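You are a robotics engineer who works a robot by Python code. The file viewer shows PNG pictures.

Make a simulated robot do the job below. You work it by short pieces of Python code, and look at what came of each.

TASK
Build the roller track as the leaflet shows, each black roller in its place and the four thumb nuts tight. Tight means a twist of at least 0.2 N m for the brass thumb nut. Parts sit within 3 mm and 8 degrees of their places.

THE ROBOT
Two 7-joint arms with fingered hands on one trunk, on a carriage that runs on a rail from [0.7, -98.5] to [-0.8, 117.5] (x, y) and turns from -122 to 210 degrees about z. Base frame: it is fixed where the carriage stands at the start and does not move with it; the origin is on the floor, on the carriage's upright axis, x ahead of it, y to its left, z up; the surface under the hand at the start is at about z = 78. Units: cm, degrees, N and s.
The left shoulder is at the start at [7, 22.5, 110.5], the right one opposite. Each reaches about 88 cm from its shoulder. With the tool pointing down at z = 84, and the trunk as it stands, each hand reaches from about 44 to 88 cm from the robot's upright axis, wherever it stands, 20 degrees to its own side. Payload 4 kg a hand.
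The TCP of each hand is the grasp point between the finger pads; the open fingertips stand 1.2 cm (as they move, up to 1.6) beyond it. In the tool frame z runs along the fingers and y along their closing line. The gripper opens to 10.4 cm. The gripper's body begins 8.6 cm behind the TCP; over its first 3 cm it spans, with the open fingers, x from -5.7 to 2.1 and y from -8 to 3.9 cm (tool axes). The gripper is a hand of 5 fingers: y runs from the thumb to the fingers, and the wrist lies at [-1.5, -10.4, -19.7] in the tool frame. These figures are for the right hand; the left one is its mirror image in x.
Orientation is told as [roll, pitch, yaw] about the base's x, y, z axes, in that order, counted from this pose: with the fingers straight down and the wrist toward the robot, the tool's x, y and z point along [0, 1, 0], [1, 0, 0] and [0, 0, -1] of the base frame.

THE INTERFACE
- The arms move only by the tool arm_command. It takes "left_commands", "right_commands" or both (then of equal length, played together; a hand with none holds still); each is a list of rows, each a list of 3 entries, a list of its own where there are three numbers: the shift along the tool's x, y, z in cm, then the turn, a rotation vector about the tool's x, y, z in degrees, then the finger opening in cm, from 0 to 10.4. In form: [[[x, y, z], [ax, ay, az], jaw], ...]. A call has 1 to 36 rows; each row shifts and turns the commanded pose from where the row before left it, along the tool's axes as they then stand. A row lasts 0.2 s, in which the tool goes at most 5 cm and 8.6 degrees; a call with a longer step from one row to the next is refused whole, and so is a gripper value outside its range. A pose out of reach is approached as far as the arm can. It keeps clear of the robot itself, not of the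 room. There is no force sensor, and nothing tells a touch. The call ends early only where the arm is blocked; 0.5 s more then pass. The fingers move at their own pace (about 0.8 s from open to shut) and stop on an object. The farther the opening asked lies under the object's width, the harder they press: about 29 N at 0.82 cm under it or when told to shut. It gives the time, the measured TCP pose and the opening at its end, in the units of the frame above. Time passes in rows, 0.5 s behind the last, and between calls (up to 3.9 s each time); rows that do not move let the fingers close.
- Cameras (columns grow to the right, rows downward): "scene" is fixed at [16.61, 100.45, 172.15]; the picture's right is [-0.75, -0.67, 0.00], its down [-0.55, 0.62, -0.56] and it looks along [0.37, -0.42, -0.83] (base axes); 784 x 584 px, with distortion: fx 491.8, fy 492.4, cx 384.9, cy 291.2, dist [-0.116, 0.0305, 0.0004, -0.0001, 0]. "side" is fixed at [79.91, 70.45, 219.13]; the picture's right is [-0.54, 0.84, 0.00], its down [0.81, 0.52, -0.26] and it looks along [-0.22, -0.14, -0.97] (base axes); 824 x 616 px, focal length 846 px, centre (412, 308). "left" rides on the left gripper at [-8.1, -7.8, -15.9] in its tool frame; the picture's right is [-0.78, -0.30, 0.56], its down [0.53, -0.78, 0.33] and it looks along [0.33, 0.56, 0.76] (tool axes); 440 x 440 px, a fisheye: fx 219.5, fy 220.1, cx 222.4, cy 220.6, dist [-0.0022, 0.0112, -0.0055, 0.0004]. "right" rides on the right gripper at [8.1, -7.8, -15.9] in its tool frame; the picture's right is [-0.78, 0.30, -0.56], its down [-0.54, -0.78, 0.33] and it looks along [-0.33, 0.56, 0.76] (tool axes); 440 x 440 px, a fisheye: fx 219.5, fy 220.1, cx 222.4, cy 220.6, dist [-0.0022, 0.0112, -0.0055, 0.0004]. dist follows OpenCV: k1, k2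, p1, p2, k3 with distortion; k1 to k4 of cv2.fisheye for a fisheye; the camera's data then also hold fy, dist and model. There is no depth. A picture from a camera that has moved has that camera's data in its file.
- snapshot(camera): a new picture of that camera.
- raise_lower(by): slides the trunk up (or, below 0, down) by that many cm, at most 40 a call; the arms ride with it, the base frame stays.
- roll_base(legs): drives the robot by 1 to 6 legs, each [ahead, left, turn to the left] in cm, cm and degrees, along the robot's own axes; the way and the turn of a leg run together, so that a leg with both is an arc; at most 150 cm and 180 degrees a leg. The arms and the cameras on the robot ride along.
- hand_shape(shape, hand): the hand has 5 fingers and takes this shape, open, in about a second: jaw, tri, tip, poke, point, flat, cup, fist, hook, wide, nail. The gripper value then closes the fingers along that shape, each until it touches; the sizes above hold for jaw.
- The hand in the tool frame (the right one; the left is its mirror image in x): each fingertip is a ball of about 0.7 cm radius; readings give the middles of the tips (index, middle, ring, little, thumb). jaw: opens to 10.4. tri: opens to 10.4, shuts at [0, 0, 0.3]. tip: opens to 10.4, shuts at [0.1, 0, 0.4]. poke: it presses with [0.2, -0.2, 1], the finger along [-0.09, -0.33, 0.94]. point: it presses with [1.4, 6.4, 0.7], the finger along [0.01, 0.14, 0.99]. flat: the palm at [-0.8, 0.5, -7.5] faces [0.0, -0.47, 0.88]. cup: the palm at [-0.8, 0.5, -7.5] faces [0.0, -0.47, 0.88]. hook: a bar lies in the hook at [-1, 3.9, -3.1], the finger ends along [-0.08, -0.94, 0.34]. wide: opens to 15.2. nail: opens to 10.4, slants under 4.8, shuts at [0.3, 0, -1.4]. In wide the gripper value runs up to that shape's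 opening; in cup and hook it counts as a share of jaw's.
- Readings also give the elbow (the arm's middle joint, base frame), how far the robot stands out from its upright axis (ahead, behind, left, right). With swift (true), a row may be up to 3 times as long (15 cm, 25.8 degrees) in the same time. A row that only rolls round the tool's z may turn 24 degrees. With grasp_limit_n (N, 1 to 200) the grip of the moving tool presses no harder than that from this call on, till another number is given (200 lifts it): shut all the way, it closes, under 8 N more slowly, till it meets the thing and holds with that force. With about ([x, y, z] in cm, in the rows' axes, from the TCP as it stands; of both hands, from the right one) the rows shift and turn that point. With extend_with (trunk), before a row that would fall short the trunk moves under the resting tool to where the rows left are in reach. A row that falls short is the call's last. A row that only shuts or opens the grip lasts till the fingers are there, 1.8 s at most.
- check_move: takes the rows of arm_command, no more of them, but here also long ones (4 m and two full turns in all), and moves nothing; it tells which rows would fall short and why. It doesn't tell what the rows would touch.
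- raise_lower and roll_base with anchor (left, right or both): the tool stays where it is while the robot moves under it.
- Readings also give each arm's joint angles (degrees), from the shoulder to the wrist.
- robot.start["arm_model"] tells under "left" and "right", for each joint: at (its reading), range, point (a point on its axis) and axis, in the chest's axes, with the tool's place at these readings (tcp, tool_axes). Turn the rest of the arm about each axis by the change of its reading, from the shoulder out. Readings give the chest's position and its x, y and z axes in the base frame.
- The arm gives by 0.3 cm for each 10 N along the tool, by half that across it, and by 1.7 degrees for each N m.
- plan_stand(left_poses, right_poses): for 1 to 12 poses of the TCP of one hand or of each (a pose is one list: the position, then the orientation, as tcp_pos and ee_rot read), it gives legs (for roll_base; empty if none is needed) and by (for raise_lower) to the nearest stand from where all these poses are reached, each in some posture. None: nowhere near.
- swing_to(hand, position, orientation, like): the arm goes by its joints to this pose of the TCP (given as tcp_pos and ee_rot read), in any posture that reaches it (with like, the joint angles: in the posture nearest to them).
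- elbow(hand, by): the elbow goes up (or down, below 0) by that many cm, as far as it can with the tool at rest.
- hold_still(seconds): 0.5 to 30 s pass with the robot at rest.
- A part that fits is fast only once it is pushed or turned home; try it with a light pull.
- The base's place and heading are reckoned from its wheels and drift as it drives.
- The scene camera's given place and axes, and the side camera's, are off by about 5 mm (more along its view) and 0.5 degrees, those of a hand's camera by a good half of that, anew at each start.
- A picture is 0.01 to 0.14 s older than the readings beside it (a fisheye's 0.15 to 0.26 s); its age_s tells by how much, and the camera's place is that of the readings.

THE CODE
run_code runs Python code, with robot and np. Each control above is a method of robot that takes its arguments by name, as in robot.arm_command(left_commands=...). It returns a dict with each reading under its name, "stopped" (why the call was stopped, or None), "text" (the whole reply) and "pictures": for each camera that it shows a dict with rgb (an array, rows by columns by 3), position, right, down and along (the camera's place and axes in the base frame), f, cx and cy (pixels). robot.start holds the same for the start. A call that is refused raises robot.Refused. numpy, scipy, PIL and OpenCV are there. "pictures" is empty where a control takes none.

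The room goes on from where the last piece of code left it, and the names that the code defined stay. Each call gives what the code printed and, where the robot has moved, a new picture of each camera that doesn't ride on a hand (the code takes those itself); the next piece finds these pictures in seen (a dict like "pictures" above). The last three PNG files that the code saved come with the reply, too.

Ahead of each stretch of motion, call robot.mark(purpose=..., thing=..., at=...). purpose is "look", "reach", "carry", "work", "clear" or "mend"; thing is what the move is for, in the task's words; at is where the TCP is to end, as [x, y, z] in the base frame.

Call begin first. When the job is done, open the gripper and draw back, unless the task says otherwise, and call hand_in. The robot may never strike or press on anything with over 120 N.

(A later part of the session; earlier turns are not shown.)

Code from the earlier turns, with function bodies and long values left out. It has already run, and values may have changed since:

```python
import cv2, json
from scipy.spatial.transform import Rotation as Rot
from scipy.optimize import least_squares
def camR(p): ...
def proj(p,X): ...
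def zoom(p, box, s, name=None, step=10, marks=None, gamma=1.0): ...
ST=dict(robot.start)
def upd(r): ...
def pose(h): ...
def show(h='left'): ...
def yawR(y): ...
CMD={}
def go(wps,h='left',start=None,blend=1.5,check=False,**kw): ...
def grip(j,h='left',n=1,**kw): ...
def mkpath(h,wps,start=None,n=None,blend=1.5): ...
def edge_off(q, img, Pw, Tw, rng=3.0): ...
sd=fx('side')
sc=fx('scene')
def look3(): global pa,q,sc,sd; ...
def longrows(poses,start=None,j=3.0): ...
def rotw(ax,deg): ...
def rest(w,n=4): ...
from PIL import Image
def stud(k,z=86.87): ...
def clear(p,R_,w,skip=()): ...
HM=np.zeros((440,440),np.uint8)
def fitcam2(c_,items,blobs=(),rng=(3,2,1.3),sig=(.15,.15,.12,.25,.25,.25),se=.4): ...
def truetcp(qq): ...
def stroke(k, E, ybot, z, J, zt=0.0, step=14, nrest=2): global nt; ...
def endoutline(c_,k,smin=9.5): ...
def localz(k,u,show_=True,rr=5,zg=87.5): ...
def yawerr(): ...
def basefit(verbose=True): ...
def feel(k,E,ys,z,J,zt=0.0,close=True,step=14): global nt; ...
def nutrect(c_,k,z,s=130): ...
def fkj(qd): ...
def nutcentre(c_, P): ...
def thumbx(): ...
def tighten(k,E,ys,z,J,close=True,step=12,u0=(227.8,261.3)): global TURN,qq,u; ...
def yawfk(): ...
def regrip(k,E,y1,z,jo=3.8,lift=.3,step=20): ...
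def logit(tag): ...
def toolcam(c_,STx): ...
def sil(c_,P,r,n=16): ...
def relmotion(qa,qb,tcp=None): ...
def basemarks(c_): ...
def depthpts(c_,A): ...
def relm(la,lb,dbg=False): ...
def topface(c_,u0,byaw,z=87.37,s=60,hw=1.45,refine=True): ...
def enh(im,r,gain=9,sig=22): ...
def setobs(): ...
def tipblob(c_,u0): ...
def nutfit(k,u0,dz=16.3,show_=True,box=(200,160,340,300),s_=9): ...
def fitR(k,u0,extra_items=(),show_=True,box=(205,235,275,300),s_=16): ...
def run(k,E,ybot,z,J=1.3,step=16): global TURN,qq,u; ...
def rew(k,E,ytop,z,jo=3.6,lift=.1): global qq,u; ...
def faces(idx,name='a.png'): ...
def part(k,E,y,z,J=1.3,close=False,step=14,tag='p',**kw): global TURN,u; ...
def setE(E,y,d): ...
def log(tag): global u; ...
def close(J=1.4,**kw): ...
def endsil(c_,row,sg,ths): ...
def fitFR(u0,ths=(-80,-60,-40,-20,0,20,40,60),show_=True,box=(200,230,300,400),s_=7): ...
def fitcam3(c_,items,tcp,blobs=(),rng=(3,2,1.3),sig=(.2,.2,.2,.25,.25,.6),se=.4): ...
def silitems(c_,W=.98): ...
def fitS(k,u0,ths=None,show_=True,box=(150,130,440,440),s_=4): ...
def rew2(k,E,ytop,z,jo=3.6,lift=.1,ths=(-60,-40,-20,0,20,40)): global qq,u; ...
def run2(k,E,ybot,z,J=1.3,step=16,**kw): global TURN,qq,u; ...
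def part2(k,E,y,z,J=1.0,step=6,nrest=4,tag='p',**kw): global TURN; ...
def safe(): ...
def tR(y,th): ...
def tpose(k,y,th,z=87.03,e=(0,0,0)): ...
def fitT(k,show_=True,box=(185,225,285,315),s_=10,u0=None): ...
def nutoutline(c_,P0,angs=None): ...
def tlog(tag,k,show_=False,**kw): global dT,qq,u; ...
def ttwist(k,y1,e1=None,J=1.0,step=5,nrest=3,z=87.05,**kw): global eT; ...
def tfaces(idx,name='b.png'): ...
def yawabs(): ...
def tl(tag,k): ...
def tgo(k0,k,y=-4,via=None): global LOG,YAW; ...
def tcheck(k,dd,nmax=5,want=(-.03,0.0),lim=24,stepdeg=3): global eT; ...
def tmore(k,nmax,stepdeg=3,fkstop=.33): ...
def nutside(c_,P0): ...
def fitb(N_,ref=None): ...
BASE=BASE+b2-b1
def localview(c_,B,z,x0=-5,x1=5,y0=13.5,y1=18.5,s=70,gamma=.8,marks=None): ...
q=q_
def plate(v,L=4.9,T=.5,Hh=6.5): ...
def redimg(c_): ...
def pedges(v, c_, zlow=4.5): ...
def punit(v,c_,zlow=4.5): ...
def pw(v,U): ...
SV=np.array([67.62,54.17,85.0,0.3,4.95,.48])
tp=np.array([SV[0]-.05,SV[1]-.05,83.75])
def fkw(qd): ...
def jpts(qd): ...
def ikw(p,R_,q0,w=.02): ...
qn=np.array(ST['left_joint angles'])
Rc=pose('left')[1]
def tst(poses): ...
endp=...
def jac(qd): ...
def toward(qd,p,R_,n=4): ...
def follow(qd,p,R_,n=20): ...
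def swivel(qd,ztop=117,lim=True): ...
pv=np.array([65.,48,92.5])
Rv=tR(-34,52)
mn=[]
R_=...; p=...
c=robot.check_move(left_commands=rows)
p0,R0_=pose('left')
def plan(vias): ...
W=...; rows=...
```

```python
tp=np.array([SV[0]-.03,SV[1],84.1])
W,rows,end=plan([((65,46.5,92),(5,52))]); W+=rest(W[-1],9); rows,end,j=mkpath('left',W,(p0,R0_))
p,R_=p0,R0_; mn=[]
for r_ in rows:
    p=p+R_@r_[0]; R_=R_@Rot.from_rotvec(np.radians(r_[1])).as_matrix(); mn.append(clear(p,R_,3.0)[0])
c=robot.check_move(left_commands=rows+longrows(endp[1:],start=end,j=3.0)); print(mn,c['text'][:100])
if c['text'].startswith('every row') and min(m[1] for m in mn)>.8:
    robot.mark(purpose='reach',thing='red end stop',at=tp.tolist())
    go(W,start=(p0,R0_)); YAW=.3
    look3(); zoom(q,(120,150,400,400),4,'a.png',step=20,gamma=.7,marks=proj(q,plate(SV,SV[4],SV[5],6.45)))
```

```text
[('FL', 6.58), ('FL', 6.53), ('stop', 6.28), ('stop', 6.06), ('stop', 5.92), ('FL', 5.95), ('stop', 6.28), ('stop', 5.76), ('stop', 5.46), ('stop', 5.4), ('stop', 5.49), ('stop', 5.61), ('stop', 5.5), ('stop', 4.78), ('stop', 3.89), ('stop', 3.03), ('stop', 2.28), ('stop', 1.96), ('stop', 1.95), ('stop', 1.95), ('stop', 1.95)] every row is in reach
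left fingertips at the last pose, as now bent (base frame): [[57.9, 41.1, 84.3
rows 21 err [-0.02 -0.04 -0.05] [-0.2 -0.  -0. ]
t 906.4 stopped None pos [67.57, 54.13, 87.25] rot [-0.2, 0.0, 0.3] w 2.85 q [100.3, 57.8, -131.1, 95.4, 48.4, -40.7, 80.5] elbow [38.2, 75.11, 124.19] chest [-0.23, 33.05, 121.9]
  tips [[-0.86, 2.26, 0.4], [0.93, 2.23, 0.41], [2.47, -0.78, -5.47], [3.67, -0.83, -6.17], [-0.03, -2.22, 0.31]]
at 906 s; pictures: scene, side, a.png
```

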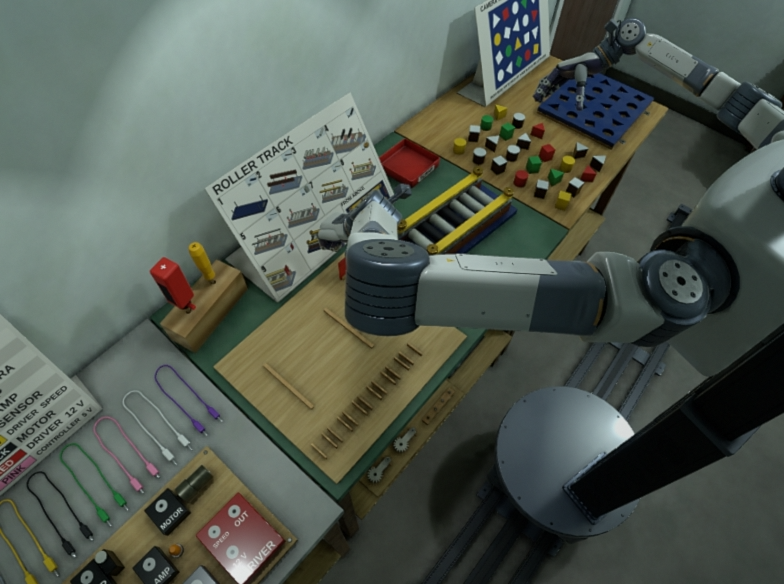

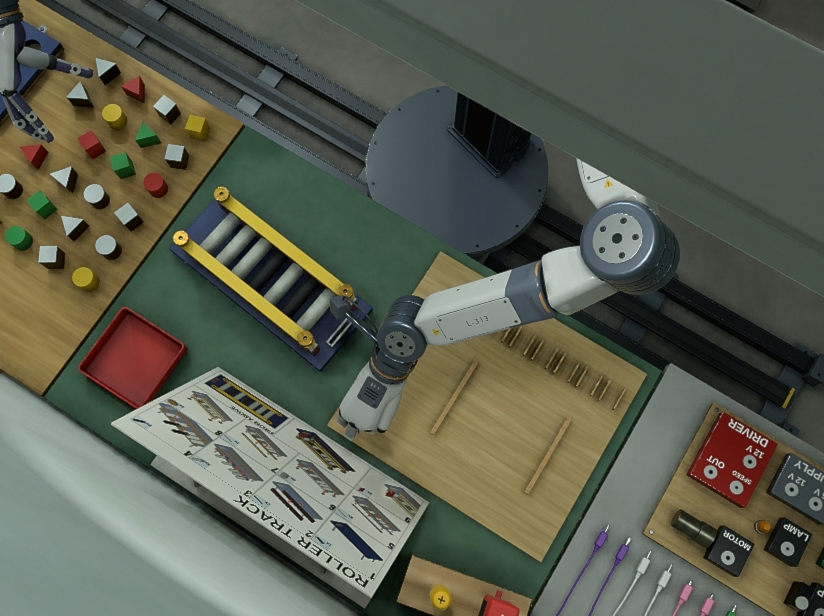

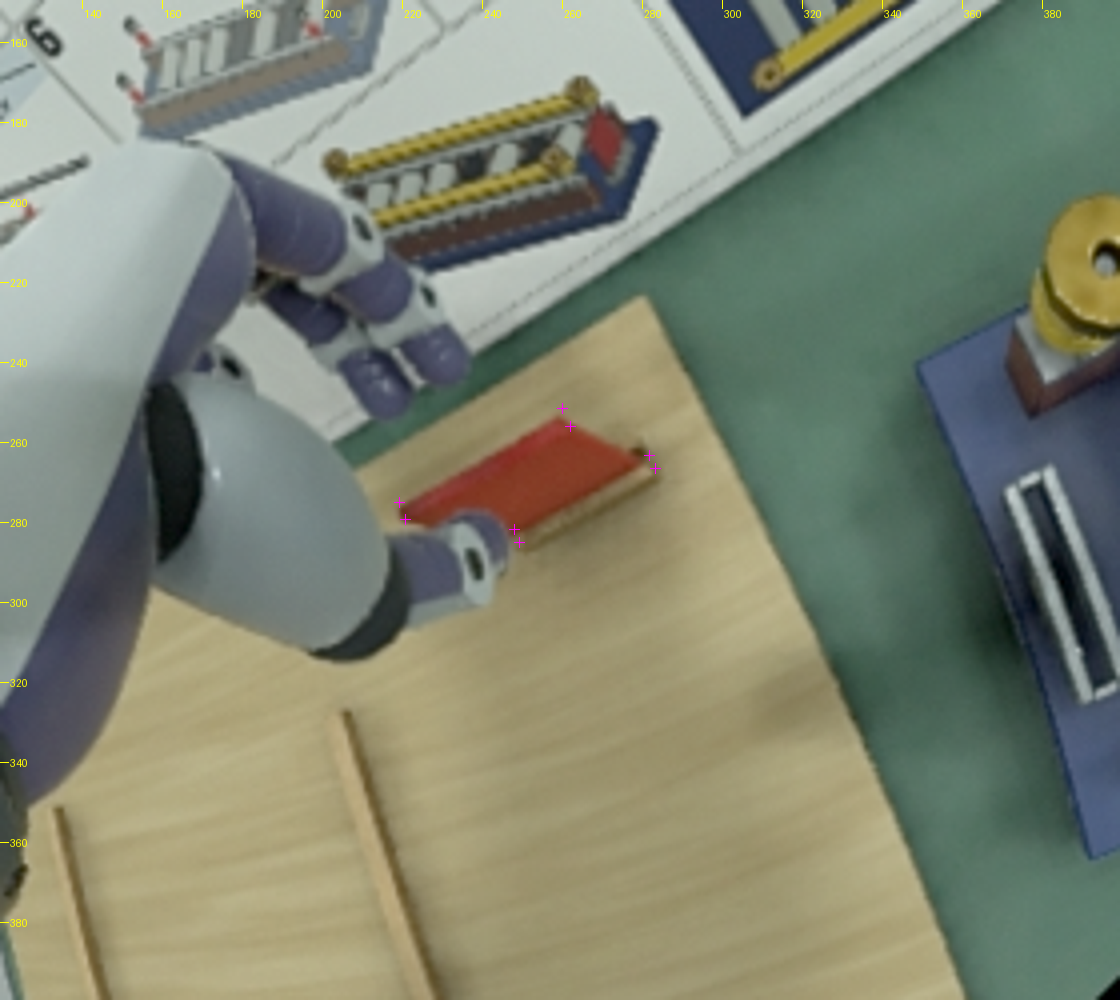

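```python
PL=np.array([4.95,.48,6.45])   # length, thickness, height; plate axes: x along the length, y across, z down; origin mid top
def boxedges(p,R_,c_,zmax=1.0):
    cl=R_.T@(c_['position']-p); lo=np.array([-PL[0]/2,-PL[1]/2,0]); hi=np.array([PL[0]/2,PL[1]/2,PL[2]]); out=[]
    for a in range(3):
        b,c=[i for i in range(3) if i!=a]
        for sb in (0,1):
            for sc_ in (0,1):
                fb=cl[b]>hi[b] if sb else cl[b]<lo[b]; fc=cl[c]>hi[c] if sc_ else cl[c]<lo[c]
                if fb!=fc and a!=1:
                    t=np.linspace(.08,.92,11); U=np.zeros((11,3)); U[:,a]=lo[a]+t*(hi[a]-lo[a]); U[:,b]=(lo,hi)[sb][b]; U[:,c]=(lo,hi)[sc_][c]
                    U=U[U[:,2]<=zmax*PL[2]+1e-6]
                    if len(U): out.append((U,np.eye(3)[a]))
    return out
def redlin(c_):
    im=c_['rgb'].astype(np.float32); r=np.clip(im[...,0]-im[...,1],0,255)*2; return np.dstack([r]*3)
def redmask(c_):
    im=c_['rgb'].astype(np.float32); return (im[...,0]>1.7*im[...,1])&(im[...,0]>1.7*im[...,2])&(im[...,0]>45)
def handmask(c_):
    im=c_['rgb'].astype(np.float32); return cv2.dilate(((im[...,2]>im[...,1]*.98)&(im[...,2]>im[...,0]*.95)&(HM>0)).astype(np.uint8),np.ones((5,5)))>0
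def fitplate(c_,p,R_,sig=(.3,.3,.3,2,2,2),zmax=1.0,rng=(4,2.5,1.5),box=None,s_=8,name='a.png',extra=None):
    v=np.zeros(6); ri=redlin(c_); hm=handmask(c_); sig=np.array(sig,float)
    T=lambda v:(p+R_@v[:3],R_@Rot.from_rotvec(np.radians(v[3:])).as_matrix())
    for rg in rng:
        p1,R1=T(v); obs=[]
        for U,t in boxedges(p1,R1,c_,zmax):
            P=p1+U@R1.T; u_,n,ok=edge_off(c_,ri,P,np.tile(R1@t,(len(P),1)),rg); ui=np.round(u_).astype(int).clip(0,439); ok&=~hm[ui[:,1],ui[:,0]]
            if ok.any(): obs.append((U[ok],u_[ok],n[ok]))
        def res(v):
            p1,R1=T(v); return np.concatenate([((proj(c_,p1+U@R1.T)-u_)*n).sum(1)/.3 for U,u_,n in obs]+[v/sig])
        s=least_squares(res,v,loss='cauchy'); v=s.x
    p1,R1=T(v); print('plate',v.round(2),'+-',np.sqrt(np.diag(np.linalg.inv(s.jac.T@s.jac))).round(2),[(len(U),round(float(np.median(((proj(c_,p1+U@R1.T)-u_)*n).sum(1))),2)) for U,u_,n in obs])
    if box is not None:
        Cn=np.array([[a*PL[0]/2,b*PL[1]/2,z] for a in (-1,1) for b in (-1,1) for z in (0,PL[2])])
        mk=[proj(c_,p1+Cn@R1.T)]+[o[1] for o in obs]+([proj(c_,extra)] if extra is not None else [])
        zoom(c_,box,s_,name,step=10,gamma=.75,marks=np.vstack(mk))
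    return p1,R1
ps_,Rs_=fitplate(q,np.array([SV[0]-.15,SV[1],85.0]),yawR(.3),sig=(.3,.3,.1,2,.2,2),zmax=.8,box=(205,235,295,300),s_=14)
pt,Rt=pose('left'); print(ps_.round(2),(Rt.T@(ps_-pt)).round(2),np.degrees(Rot.from_matrix(Rt.T@Rs_).as_rotvec()).round(2))
```

```text
plate [ 0.21  0.06  0.04 -0.13 -0.01  0.31] +- [0.05 0.05 0.12 0.75 0.2  0.48] [(11, 0.03), (9, -0.03), (2, 0.67)]
[67.53 54.38 84.96] [ 0.26 -0.04  2.29] [-0.13  0.19  0.31]
at 906 s; pictures: a.png
```

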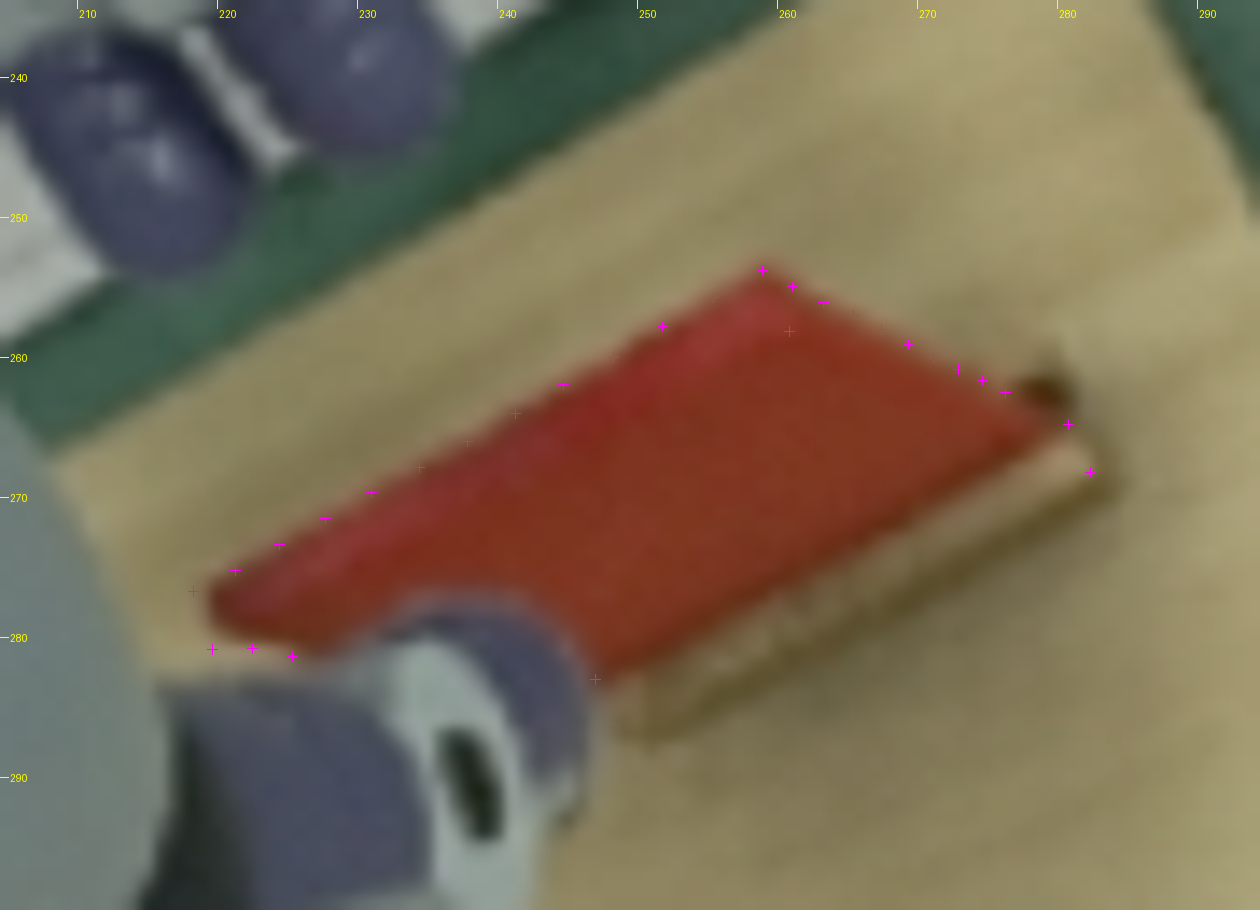

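```python
PL=np.array([4.8,.4,6.45])
ps_,Rs_=fitplate(q,ps_,yawR(.3),sig=(.3,.3,.1,2,.2,2),zmax=.8); rel=Rt.T@(ps_-pt); print(rel.round(2))
pk=CMD['left'][0]+yawR(.3)@[rel[0],rel[1],0]; pk[2]=84.12
W=[(pk+[0,0,1.8],.3,3.0,.9),(pk,.3,3.0,.7)]; W+=rest(W[-1],3)
go(W,start=CMD['left'],blend=1.0)
grip(0.0,grasp_limit_n=20,n=2)
look3(); pt,Rt=pose('left')
ps_,Rs_=fitplate(q,ps_,yawR(.3),sig=(.3,.3,.15,2,.5,2),zmax=.8,box=(190,225,290,300),s_=12); print((Rt.T@(ps_-pt)).round(2),np.degrees(Rot.from_matrix(Rt.T@Rs_).as_rotvec()).round(2))
```

```text
plate [-0.06  0.03 -0.03 -0.37  0.01 -0.08] +- [0.04 0.05 0.11 0.74 0.2  0.45] [(11, -0.01), (9, 0.01), (1, -0.27)]
[ 0.19 -0.02  2.26]
rows 7 err [ 0.14 -0.06 -0.09] [-0.2 -0.  -0. ]
t 907.9 stopped None pos [67.71, 54.3, 84.03] rot [-0.2, 0.0, 0.3] w 2.85 q [91.6, 58.0, -124.4, 92.6, 44.4, -40.2, 80.7] elbow [38.39, 75.15, 121.24] chest [-0.2, 32.97, 121.77]
  tips [[-0.86, 2.26, 0.4], [0.93, 2.23, 0.41], [2.47, -0.78, -5.47], [3.67, -0.83, -6.17], [-0.03, -2.22, 0.31]]
t 909.8 stopped None pos [67.73, 54.26, 84.07] rot [-0.2, -0.1, 0.2] w 0.0 q [91.6, 58.0, -124.4, 92.6, 44.3, -40.2, 80.8] elbow [38.39, 75.15, 121.24] chest [-0.21, 32.97, 121.77]
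  tips [[-0.99, 0.49, 0.42], [1.35, 0.36, 0.43], [2.54, -0.74, -6.15], [3.54, -0.85, -6.81], [0.12, -1.01, 0.3]]
plate [-0.07  0.01  0.   -4.23 -0.06 -0.22] +- [0.07 0.08 0.14 0.87 0.51 1.9 ] [(2, 0.0), (9, -0.0)]
[-0.02 -0.16 -0.92] [-4.13  0.14 -0.31]
at 910 s; pictures: scene, side, a.png
```

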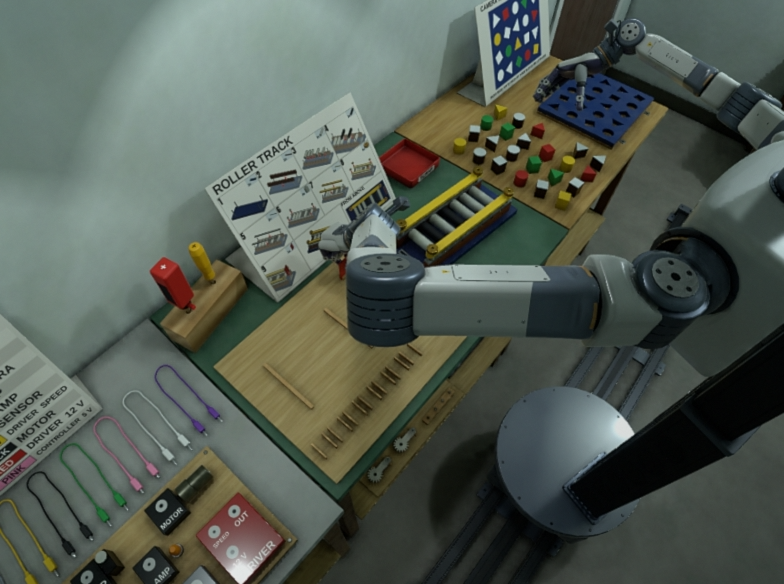

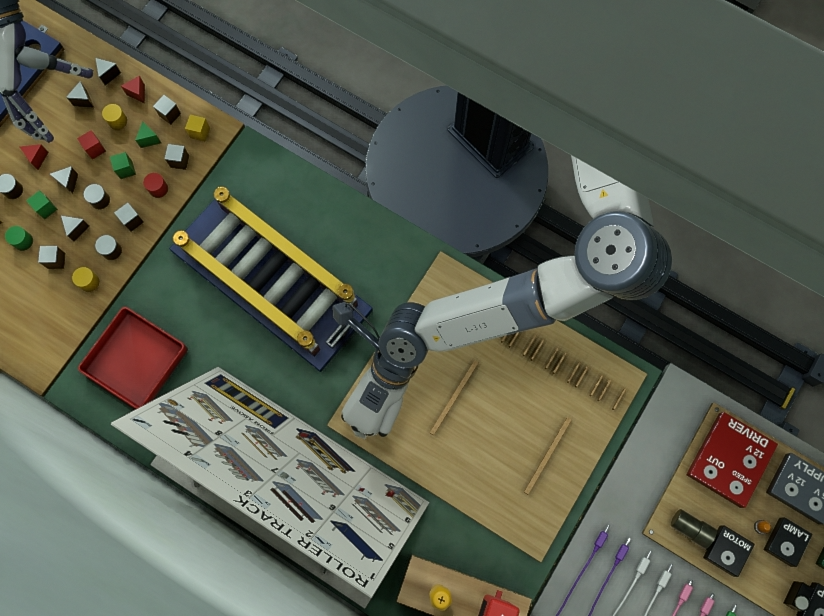

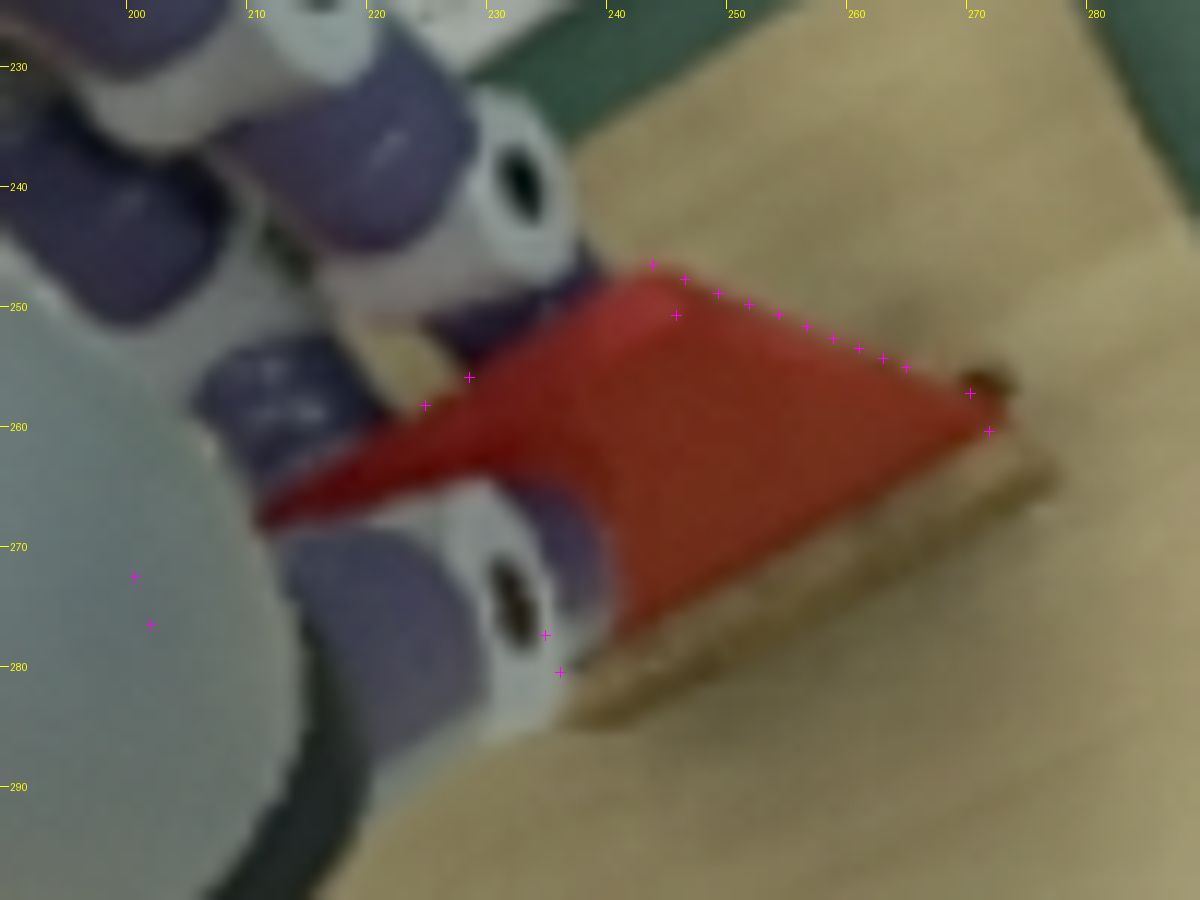

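```python
def bl(x,y,z,B=None):
    B=BASE if B is None else B; return rotw([0,0,1],B[2])@[x,y,0]+[B[0],B[1],z]
ySl=BASE[2]-90; p0=CMD['left'][0]; ph=bl(0,15.93,88.3)-yawR(ySl)@[0,-.15,0]
robot.mark(purpose='carry',thing='red end stop',at=[ph[0],ph[1],85.5])
W=[(p0+[0,0,1.6],.3,0,.6),(p0+[-.3,-.3,4.6],-3,0,1.5),(bl(1.5,20,89.3),-75,0,2.0),(ph+[0,0,.7],ySl,0,1.3),(ph,ySl,0,.6)]; W+=rest(W[-1],9)
rows,end,j=mkpath('left',W,CMD['left']); p,R_=CMD['left']; mn=[]
for r_ in rows:
    p=p+R_@r_[0]; R_=R_@Rot.from_rotvec(np.radians(r_[1])).as_matrix(); mn.append(clear(p,R_,.2,skip=('stop',))[0])
c=robot.check_move(left_commands=rows+longrows([(ph-[0,0,3.4],yawR(ySl))],start=end,j=0)); print(mn,c['text'][:100])
if c['text'].startswith('every row') and min(m[1] for m in mn)>.8:
    go(W,start=CMD['left']); YAW=ySl
    look3(); Image.fromarray(q['rgb']).resize((880,880)).save('b.png'); zoom(q,(190,215,320,320),10,'a.png',step=10,gamma=.75)
```

```text
[('tray', 4.62), ('tray', 5.16), ('tray', 5.77), ('tray', 6.82), ('leaflet', 8.02), ('leaflet', 8.73), ('tray', 9.11), ('FL', 8.94), ('FL', 7.89), ('FL', 6.96), ('FL', 6.17), ('FL', 5.44), ('FL', 4.78), ('FL', 4.29), ('FL', 3.42), ('FL', 2.64), ('FL', 2.36), ('FL', 2.26), ('FL', 2.21), ('FL', 2.14), ('FL', 2.14), ('FL', 2.14), ('FL', 2.14)] every row is in reach
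left fingertips at the last pose, as now bent (base frame): [[58.0, 42.6, 84.4
rows 23 err [ 0.   -0.03 -0.13] [ 0.1  -0.01  0.17]
t 914.6 stopped None pos [58.88, 42.92, 88.17] rot [0.0, 0.1, -96.2] w 0.0 q [81.7, 55.0, -102.8, 85.1, 123.4, -50.6, -69.0] elbow [39.27, 73.47, 119.01] chest [-0.34, 33.09, 122.31]
  tips [[-0.47, 0.53, 0.41], [0.87, 0.44, 0.43], [2.47, -0.39, -6.51], [3.68, -0.68, -7.04], [0.24, -0.84, 0.33]]
at 915 s; pictures: scene, side, b.png, a.png
```

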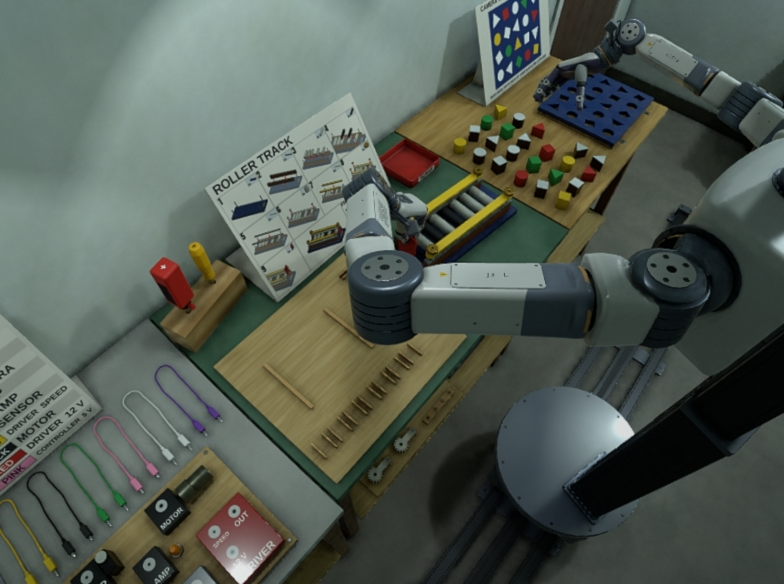

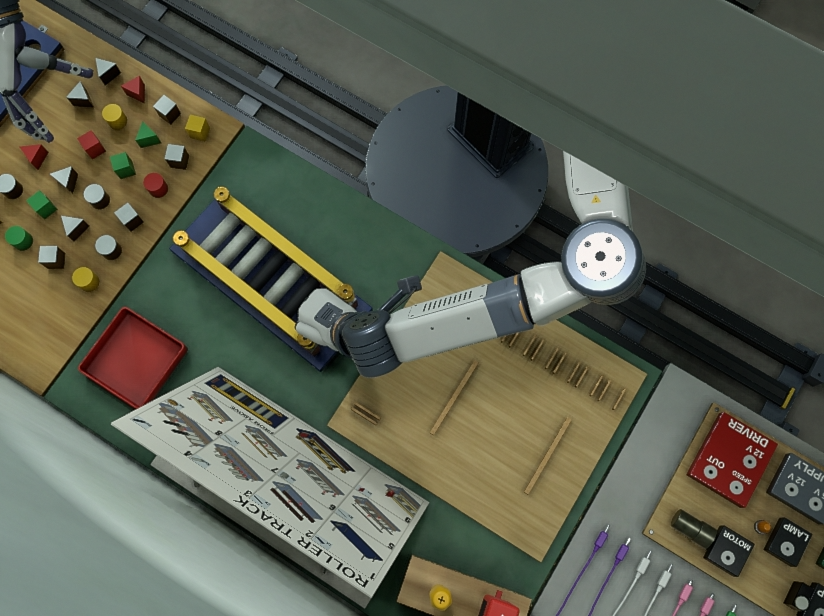

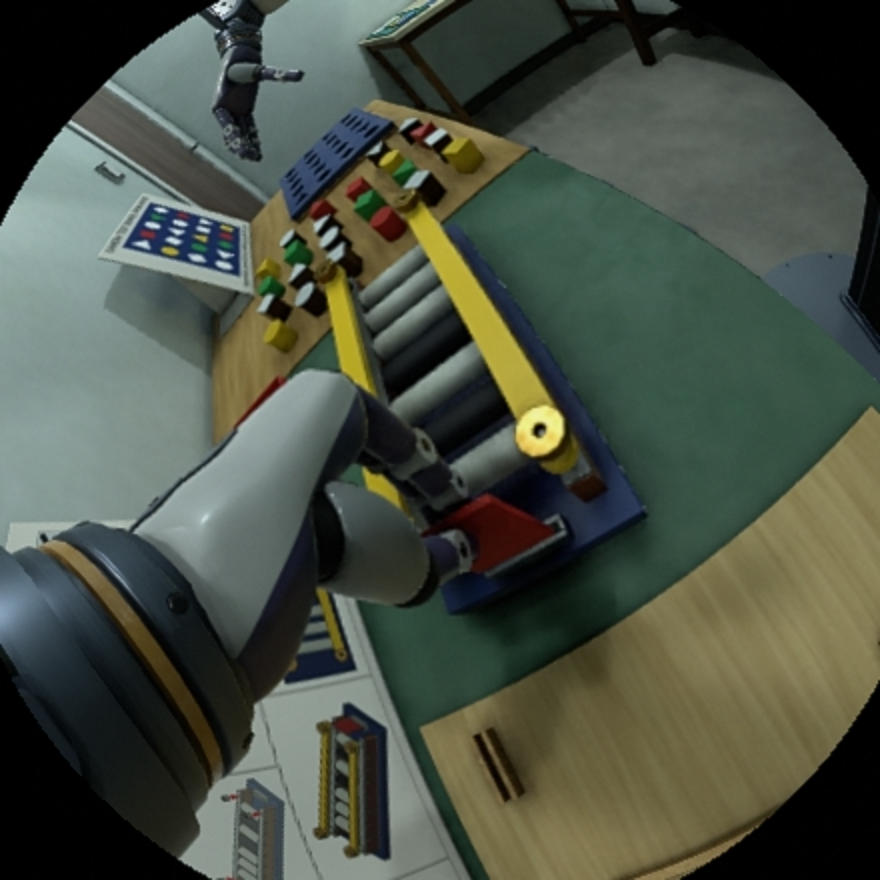

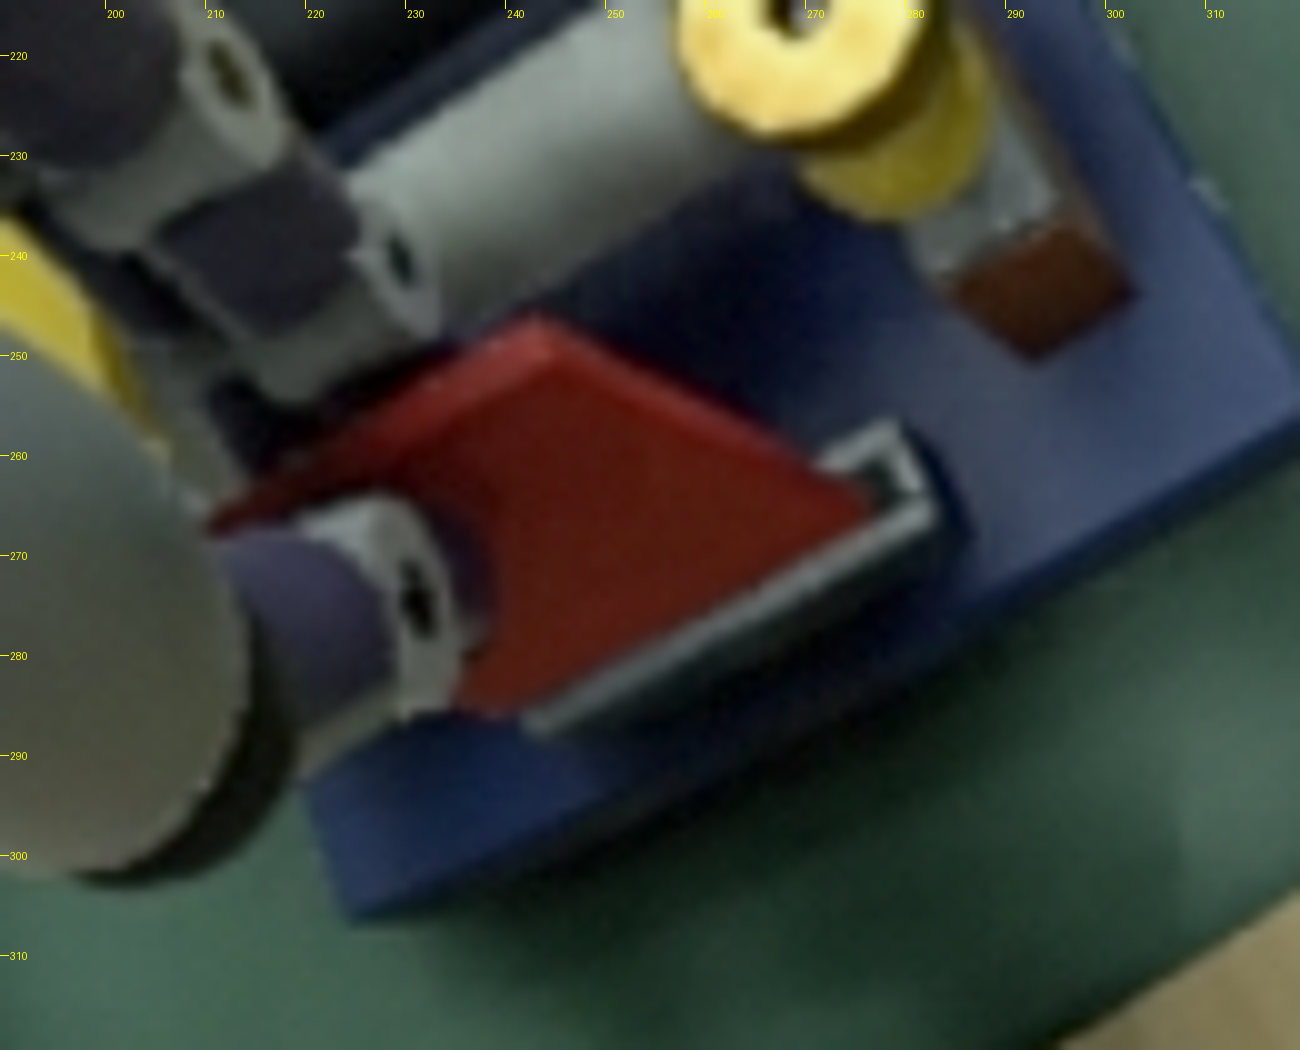

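```python
def slotitems(c_):
    Rb_=rotw([0,0,1],BASE[2]); out=[]
    xs=np.linspace(-2.4,2.4,9)
    out.append((np.array([bl(x,SLY+.72,SLZ) for x in xs]),np.tile(Rb_[:,0],(9,1))))
    out.append((np.array([bl(-2.8,SLY+y,SLZ) for y in (-.45,-.15,.15,.45)]),np.tile(Rb_[:,1],(4,1))))
    return out
SLY,SLZ=15.93,81.5
def fitSl(box=(200,190,330,320),s_=9):
    its=silitems(q)
    Pw,Tn=nutcentre(q,stud('NL',87.38)); its.append((Pw,Tn)); its.append(endsil(q,'N',1,np.arange(-60,61,20.)))
    im=q['rgb'].astype(np.float32); Y=np.clip((im[...,0]+im[...,1])/2-im[...,2],0,255); cy=dict(q); cy['rgb']=np.dstack([Y]*3).astype(np.uint8)
    q2=dict(fitcam2(cy,its,[],rng=(4,2.5,1.5),sig=(.2,.2,.15,.25,.25,.4))); q2['rgb']=q['rgb']; print('tcp',truetcp(q2).round(2),CMD['left'][0].round(2))
    return q2,its
qq,its=fitSl()
rim=np.array([bl(x,SLY+y,SLZ) for x in (-2.8,2.8) for y in (-.72,.72)]+[bl(x,SLY+y,SLZ) for x in (-2.55,2.55) for y in (-.31,.31)])
Rtt=camR(qq).T@camR(q)@pose('left')[1]; ptt=truetcp(qq)
ps_,Rs_=fitplate(qq,ptt+Rtt@[0,-.05,-.92],Rtt@Rot.from_euler('x',4,degrees=True).as_matrix(),sig=(.3,.3,.1,5,3,3),box=(200,230,300,300),s_=13,extra=rim)
def report():
    Rb_=rotw([0,0,1],BASE[2]); loc=lambda P:(P-[BASE[0],BASE[1],0])@Rb_
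    print('in tool',(Rtt.T@(ps_-ptt)).round(2),np.degrees(Rot.from_matrix(Rtt.T@Rs_).as_rotvec()).round(2))
    print('top',loc(ps_).round(2),'bottom ends',[loc(ps_+Rs_@[a*PL[0]/2,0,PL[2]]).round(2).tolist() for a in (-1,1)],'turn vs slot',np.degrees(Rot.from_matrix(yawR(ySl).T@Rs_).as_rotvec()).round(2))
report()
```

```text
cam [ 0.14 -0.23 -0.32  0.05 -0.08 -0.2 ] [(7, 0.14), (7, 0.21), (9, 0.11), (7, 0.26)] []
tcp [59.03 42.76 87.81] [58.88 42.95 88.3 ]
plate [ 0.07  0.06 -0.01  0.58 -1.33  0.54] +- [0.07 0.07 0.1  0.32 0.86 1.22] [(6, -0.01), (3, -0.01), (9, 0.05)]
in tool [ 0.07  0.01 -0.92] [ 4.58 -1.35  0.49]
top [ 0.23 15.59 88.73] bottom ends [[-2.31, 16.15, 82.36], [2.49, 16.11, 82.25]] turn vs slot [ 4.74 -1.27  0.52]
at 915 s; pictures: a.png
```

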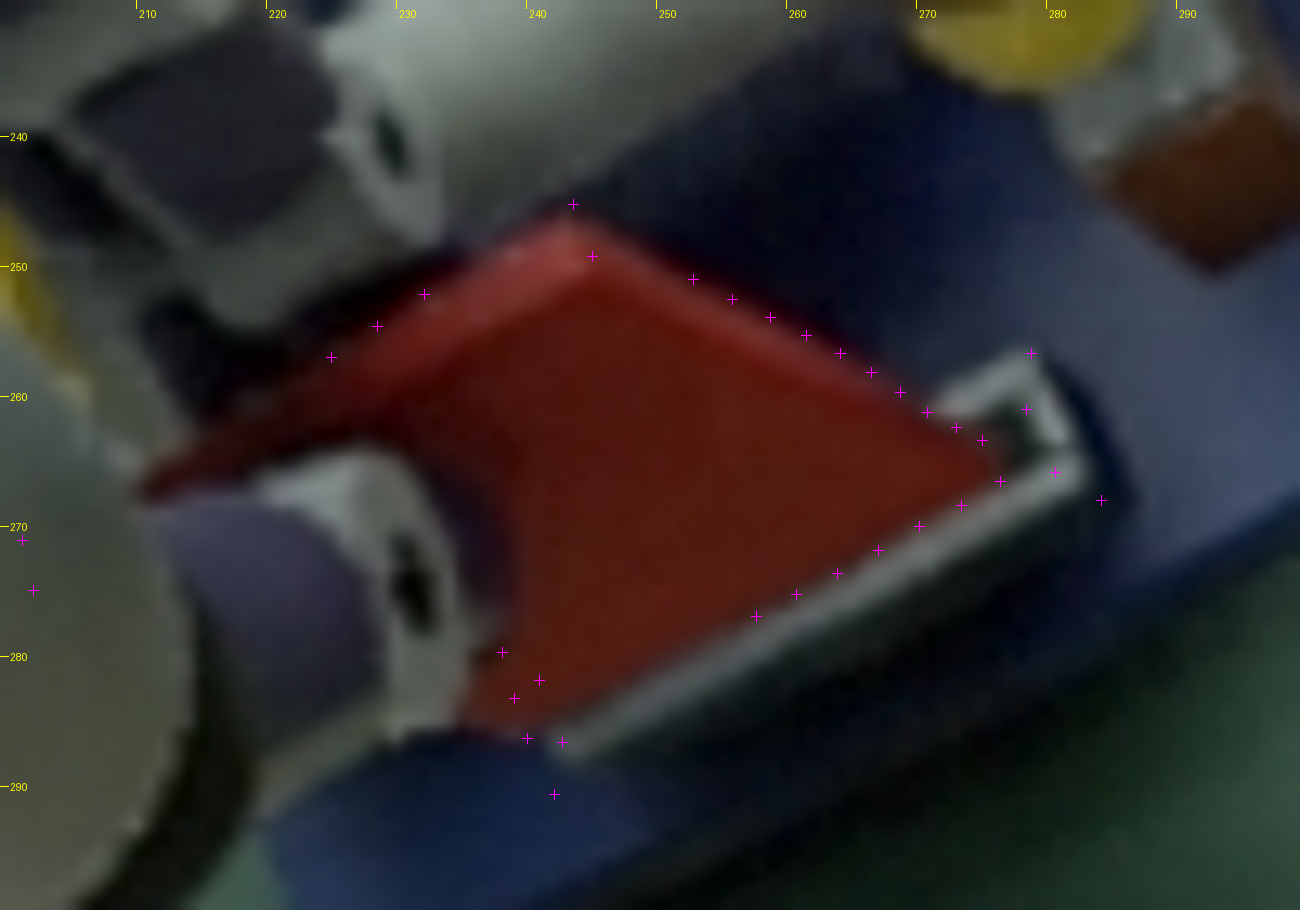

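```python
look3(); qq,its=fitSl()
ptt=truetcp(qq); Rtt=camR(qq).T@camR(q)@pose('left')[1]
print(ptt, np.degrees(Rot.from_matrix(yawR(ySl).T@Rtt).as_rotvec()))
print('rim',rim.round(2) if len(rim)<20 else rim.shape)
print(ps_,Rs_)
zoom(q,(170,150,350,330),5,'a.png',step=10,gamma=.75)
u=proj(sc,np.array([bl(0,15.93,83)]))[0]; print(u)
zoom(sc,(int(u[0])-45,int(u[1])-55,int(u[0])+45,int(u[1])+35),10,'b.png',step=10,gamma=.75)
u=proj(sd,np.array([bl(0,15.93,83)]))[0]; print(u)
zoom(sd,(int(u[0])-55,int(u[1])-55,int(u[0])+55,int(u[1])+55),8,'c.png',step=10,gamma=.75)
```

```text
cam [ 0.14 -0.24 -0.33  0.05 -0.09 -0.18] [(7, 0.16), (7, 0.25), (9, 0.12), (7, 0.25)] []
tcp [59.03 42.76 87.8 ] [58.88 42.95 88.3 ]
[59.03 42.76 87.8 ] [0.16 0.08 0.02]
rim [[56.03 42.7  81.5 ]
 [56.19 44.13 81.5 ]
 [61.6  42.08 81.5 ]
 [61.76 43.51 81.5 ]
 [56.32 43.08 81.5 ]
 [56.39 43.69 81.5 ]
 [61.39 42.51 81.5 ]
 [61.46 43.13 81.5 ]]
[59.09 42.74 88.73] [[ 0.99 -0.12 -0.01]
 [-0.12 -0.99  0.08]
 [-0.02 -0.08 -1.  ]]
[407.35 252.77]
[338.18 330.03]
at 915 s; pictures: a.png, b.png, c.png
```

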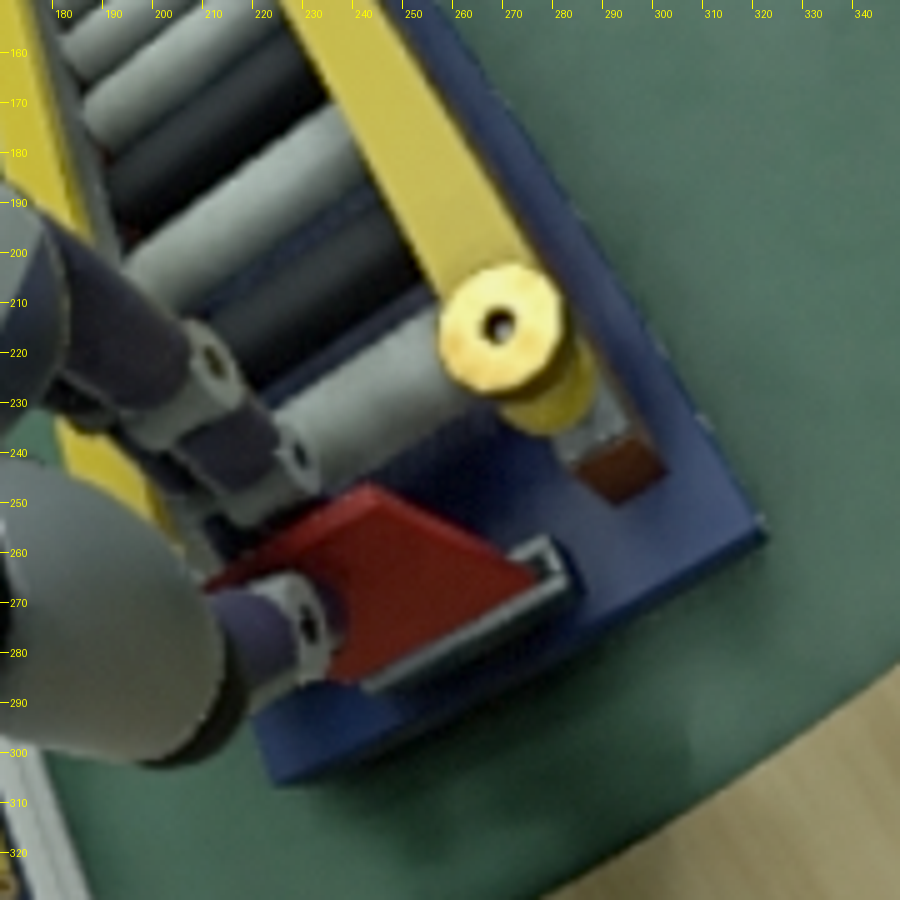

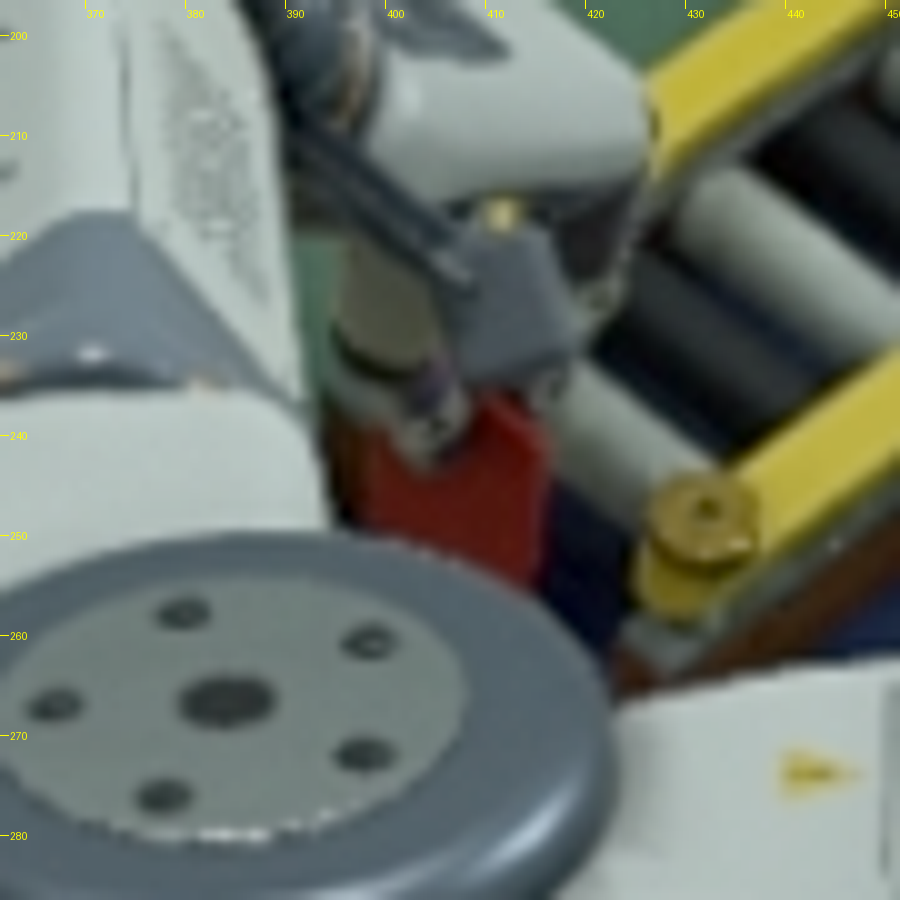

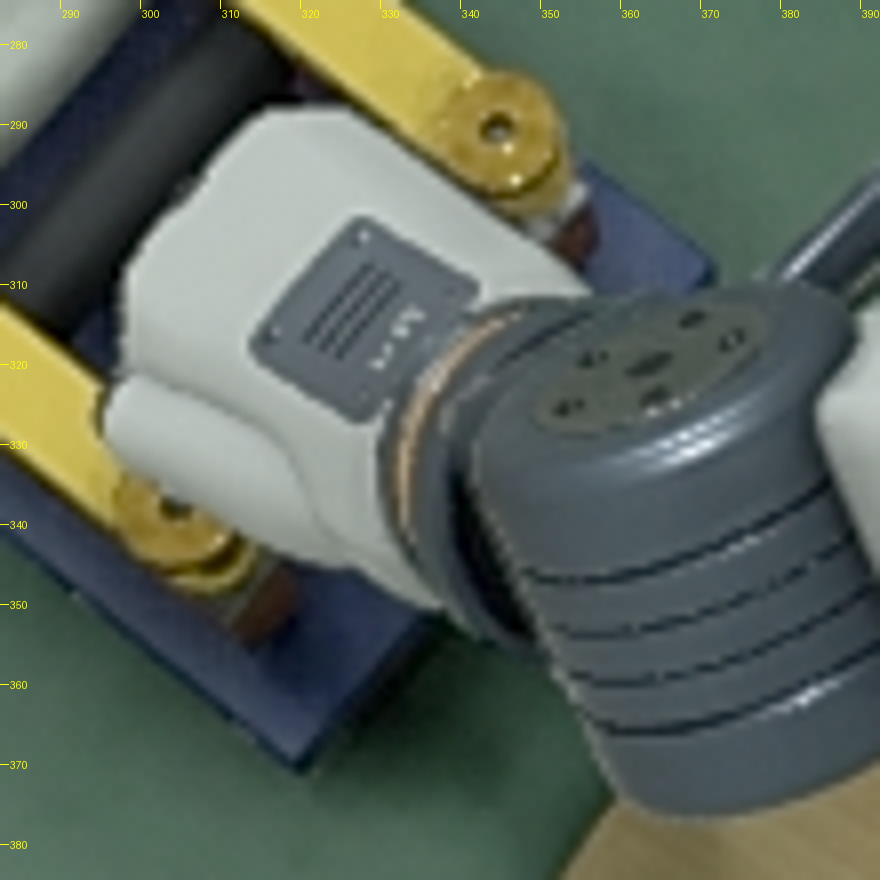

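```python
ps_,Rs_=fitplate(qq,ps_,Rs_,sig=(.3,.3,.3,3,3,3),box=(228,238,298,308),s_=14,extra=rim); report()
zoom(q,(228,238,298,308),14,'b.png',step=5,gamma=.7)
print(proj(qq,rim).round(1)); print(proj(q,rim).round(1))
print(ST['left_joints'] if 'left_joints' in ST else [k for k in ST])
```

```text
plate [ 0.01  0.   -0.01  0.01 -0.45  0.41] +- [0.11 0.15 0.24 0.51 1.02 1.21] [(6, -0.02), (3, -0.05), (9, 0.04)]
in tool [ 0.08  0.01 -0.94] [ 4.59 -1.82  0.9 ]
top [ 0.25 15.59 88.74] bottom ends [[-2.34, 16.16, 82.39], [2.45, 16.09, 82.24]] turn vs slot [ 4.75 -1.74  0.91]
[[278.9 256.7]
 [284.2 268. ]
 [238.1 279.7]
 [242.1 290.7]
 [278.5 261. ]
 [280.7 265.9]
 [241.  281.9]
 [242.7 286.6]]
[[277.8 256.5]
 [283.  267.7]
 [237.6 279. ]
 [241.6 289.8]
 [277.4 260.7]
 [279.6 265.5]
 [240.5 281.1]
 [242.2 285.8]]
['stopped', 'text', 'clock', 'left_tcp_pos', 'left_ee_rot', 'left_grip_width', 'left_shape', 'left_fingertips', 'left_joint angles', 'left_elbow', 'right_tcp_pos', 'right_ee_rot', 'right_grip_width', 'right_shape', 'right_fingertips', 'right_joint angles', 'right_elbow', 'trunk travel left (down, up)', 'robot x, y, heading', 'stands out', 'chest position', 'chest axes', 'pictures', 'arm_model', "left joints allow a turn about the tool's z of", "right joints allow a turn about the tool's z of", 'left hand out of reach, approached as far as the arm can']
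at 915 s; pictures: a.png, b.png
```

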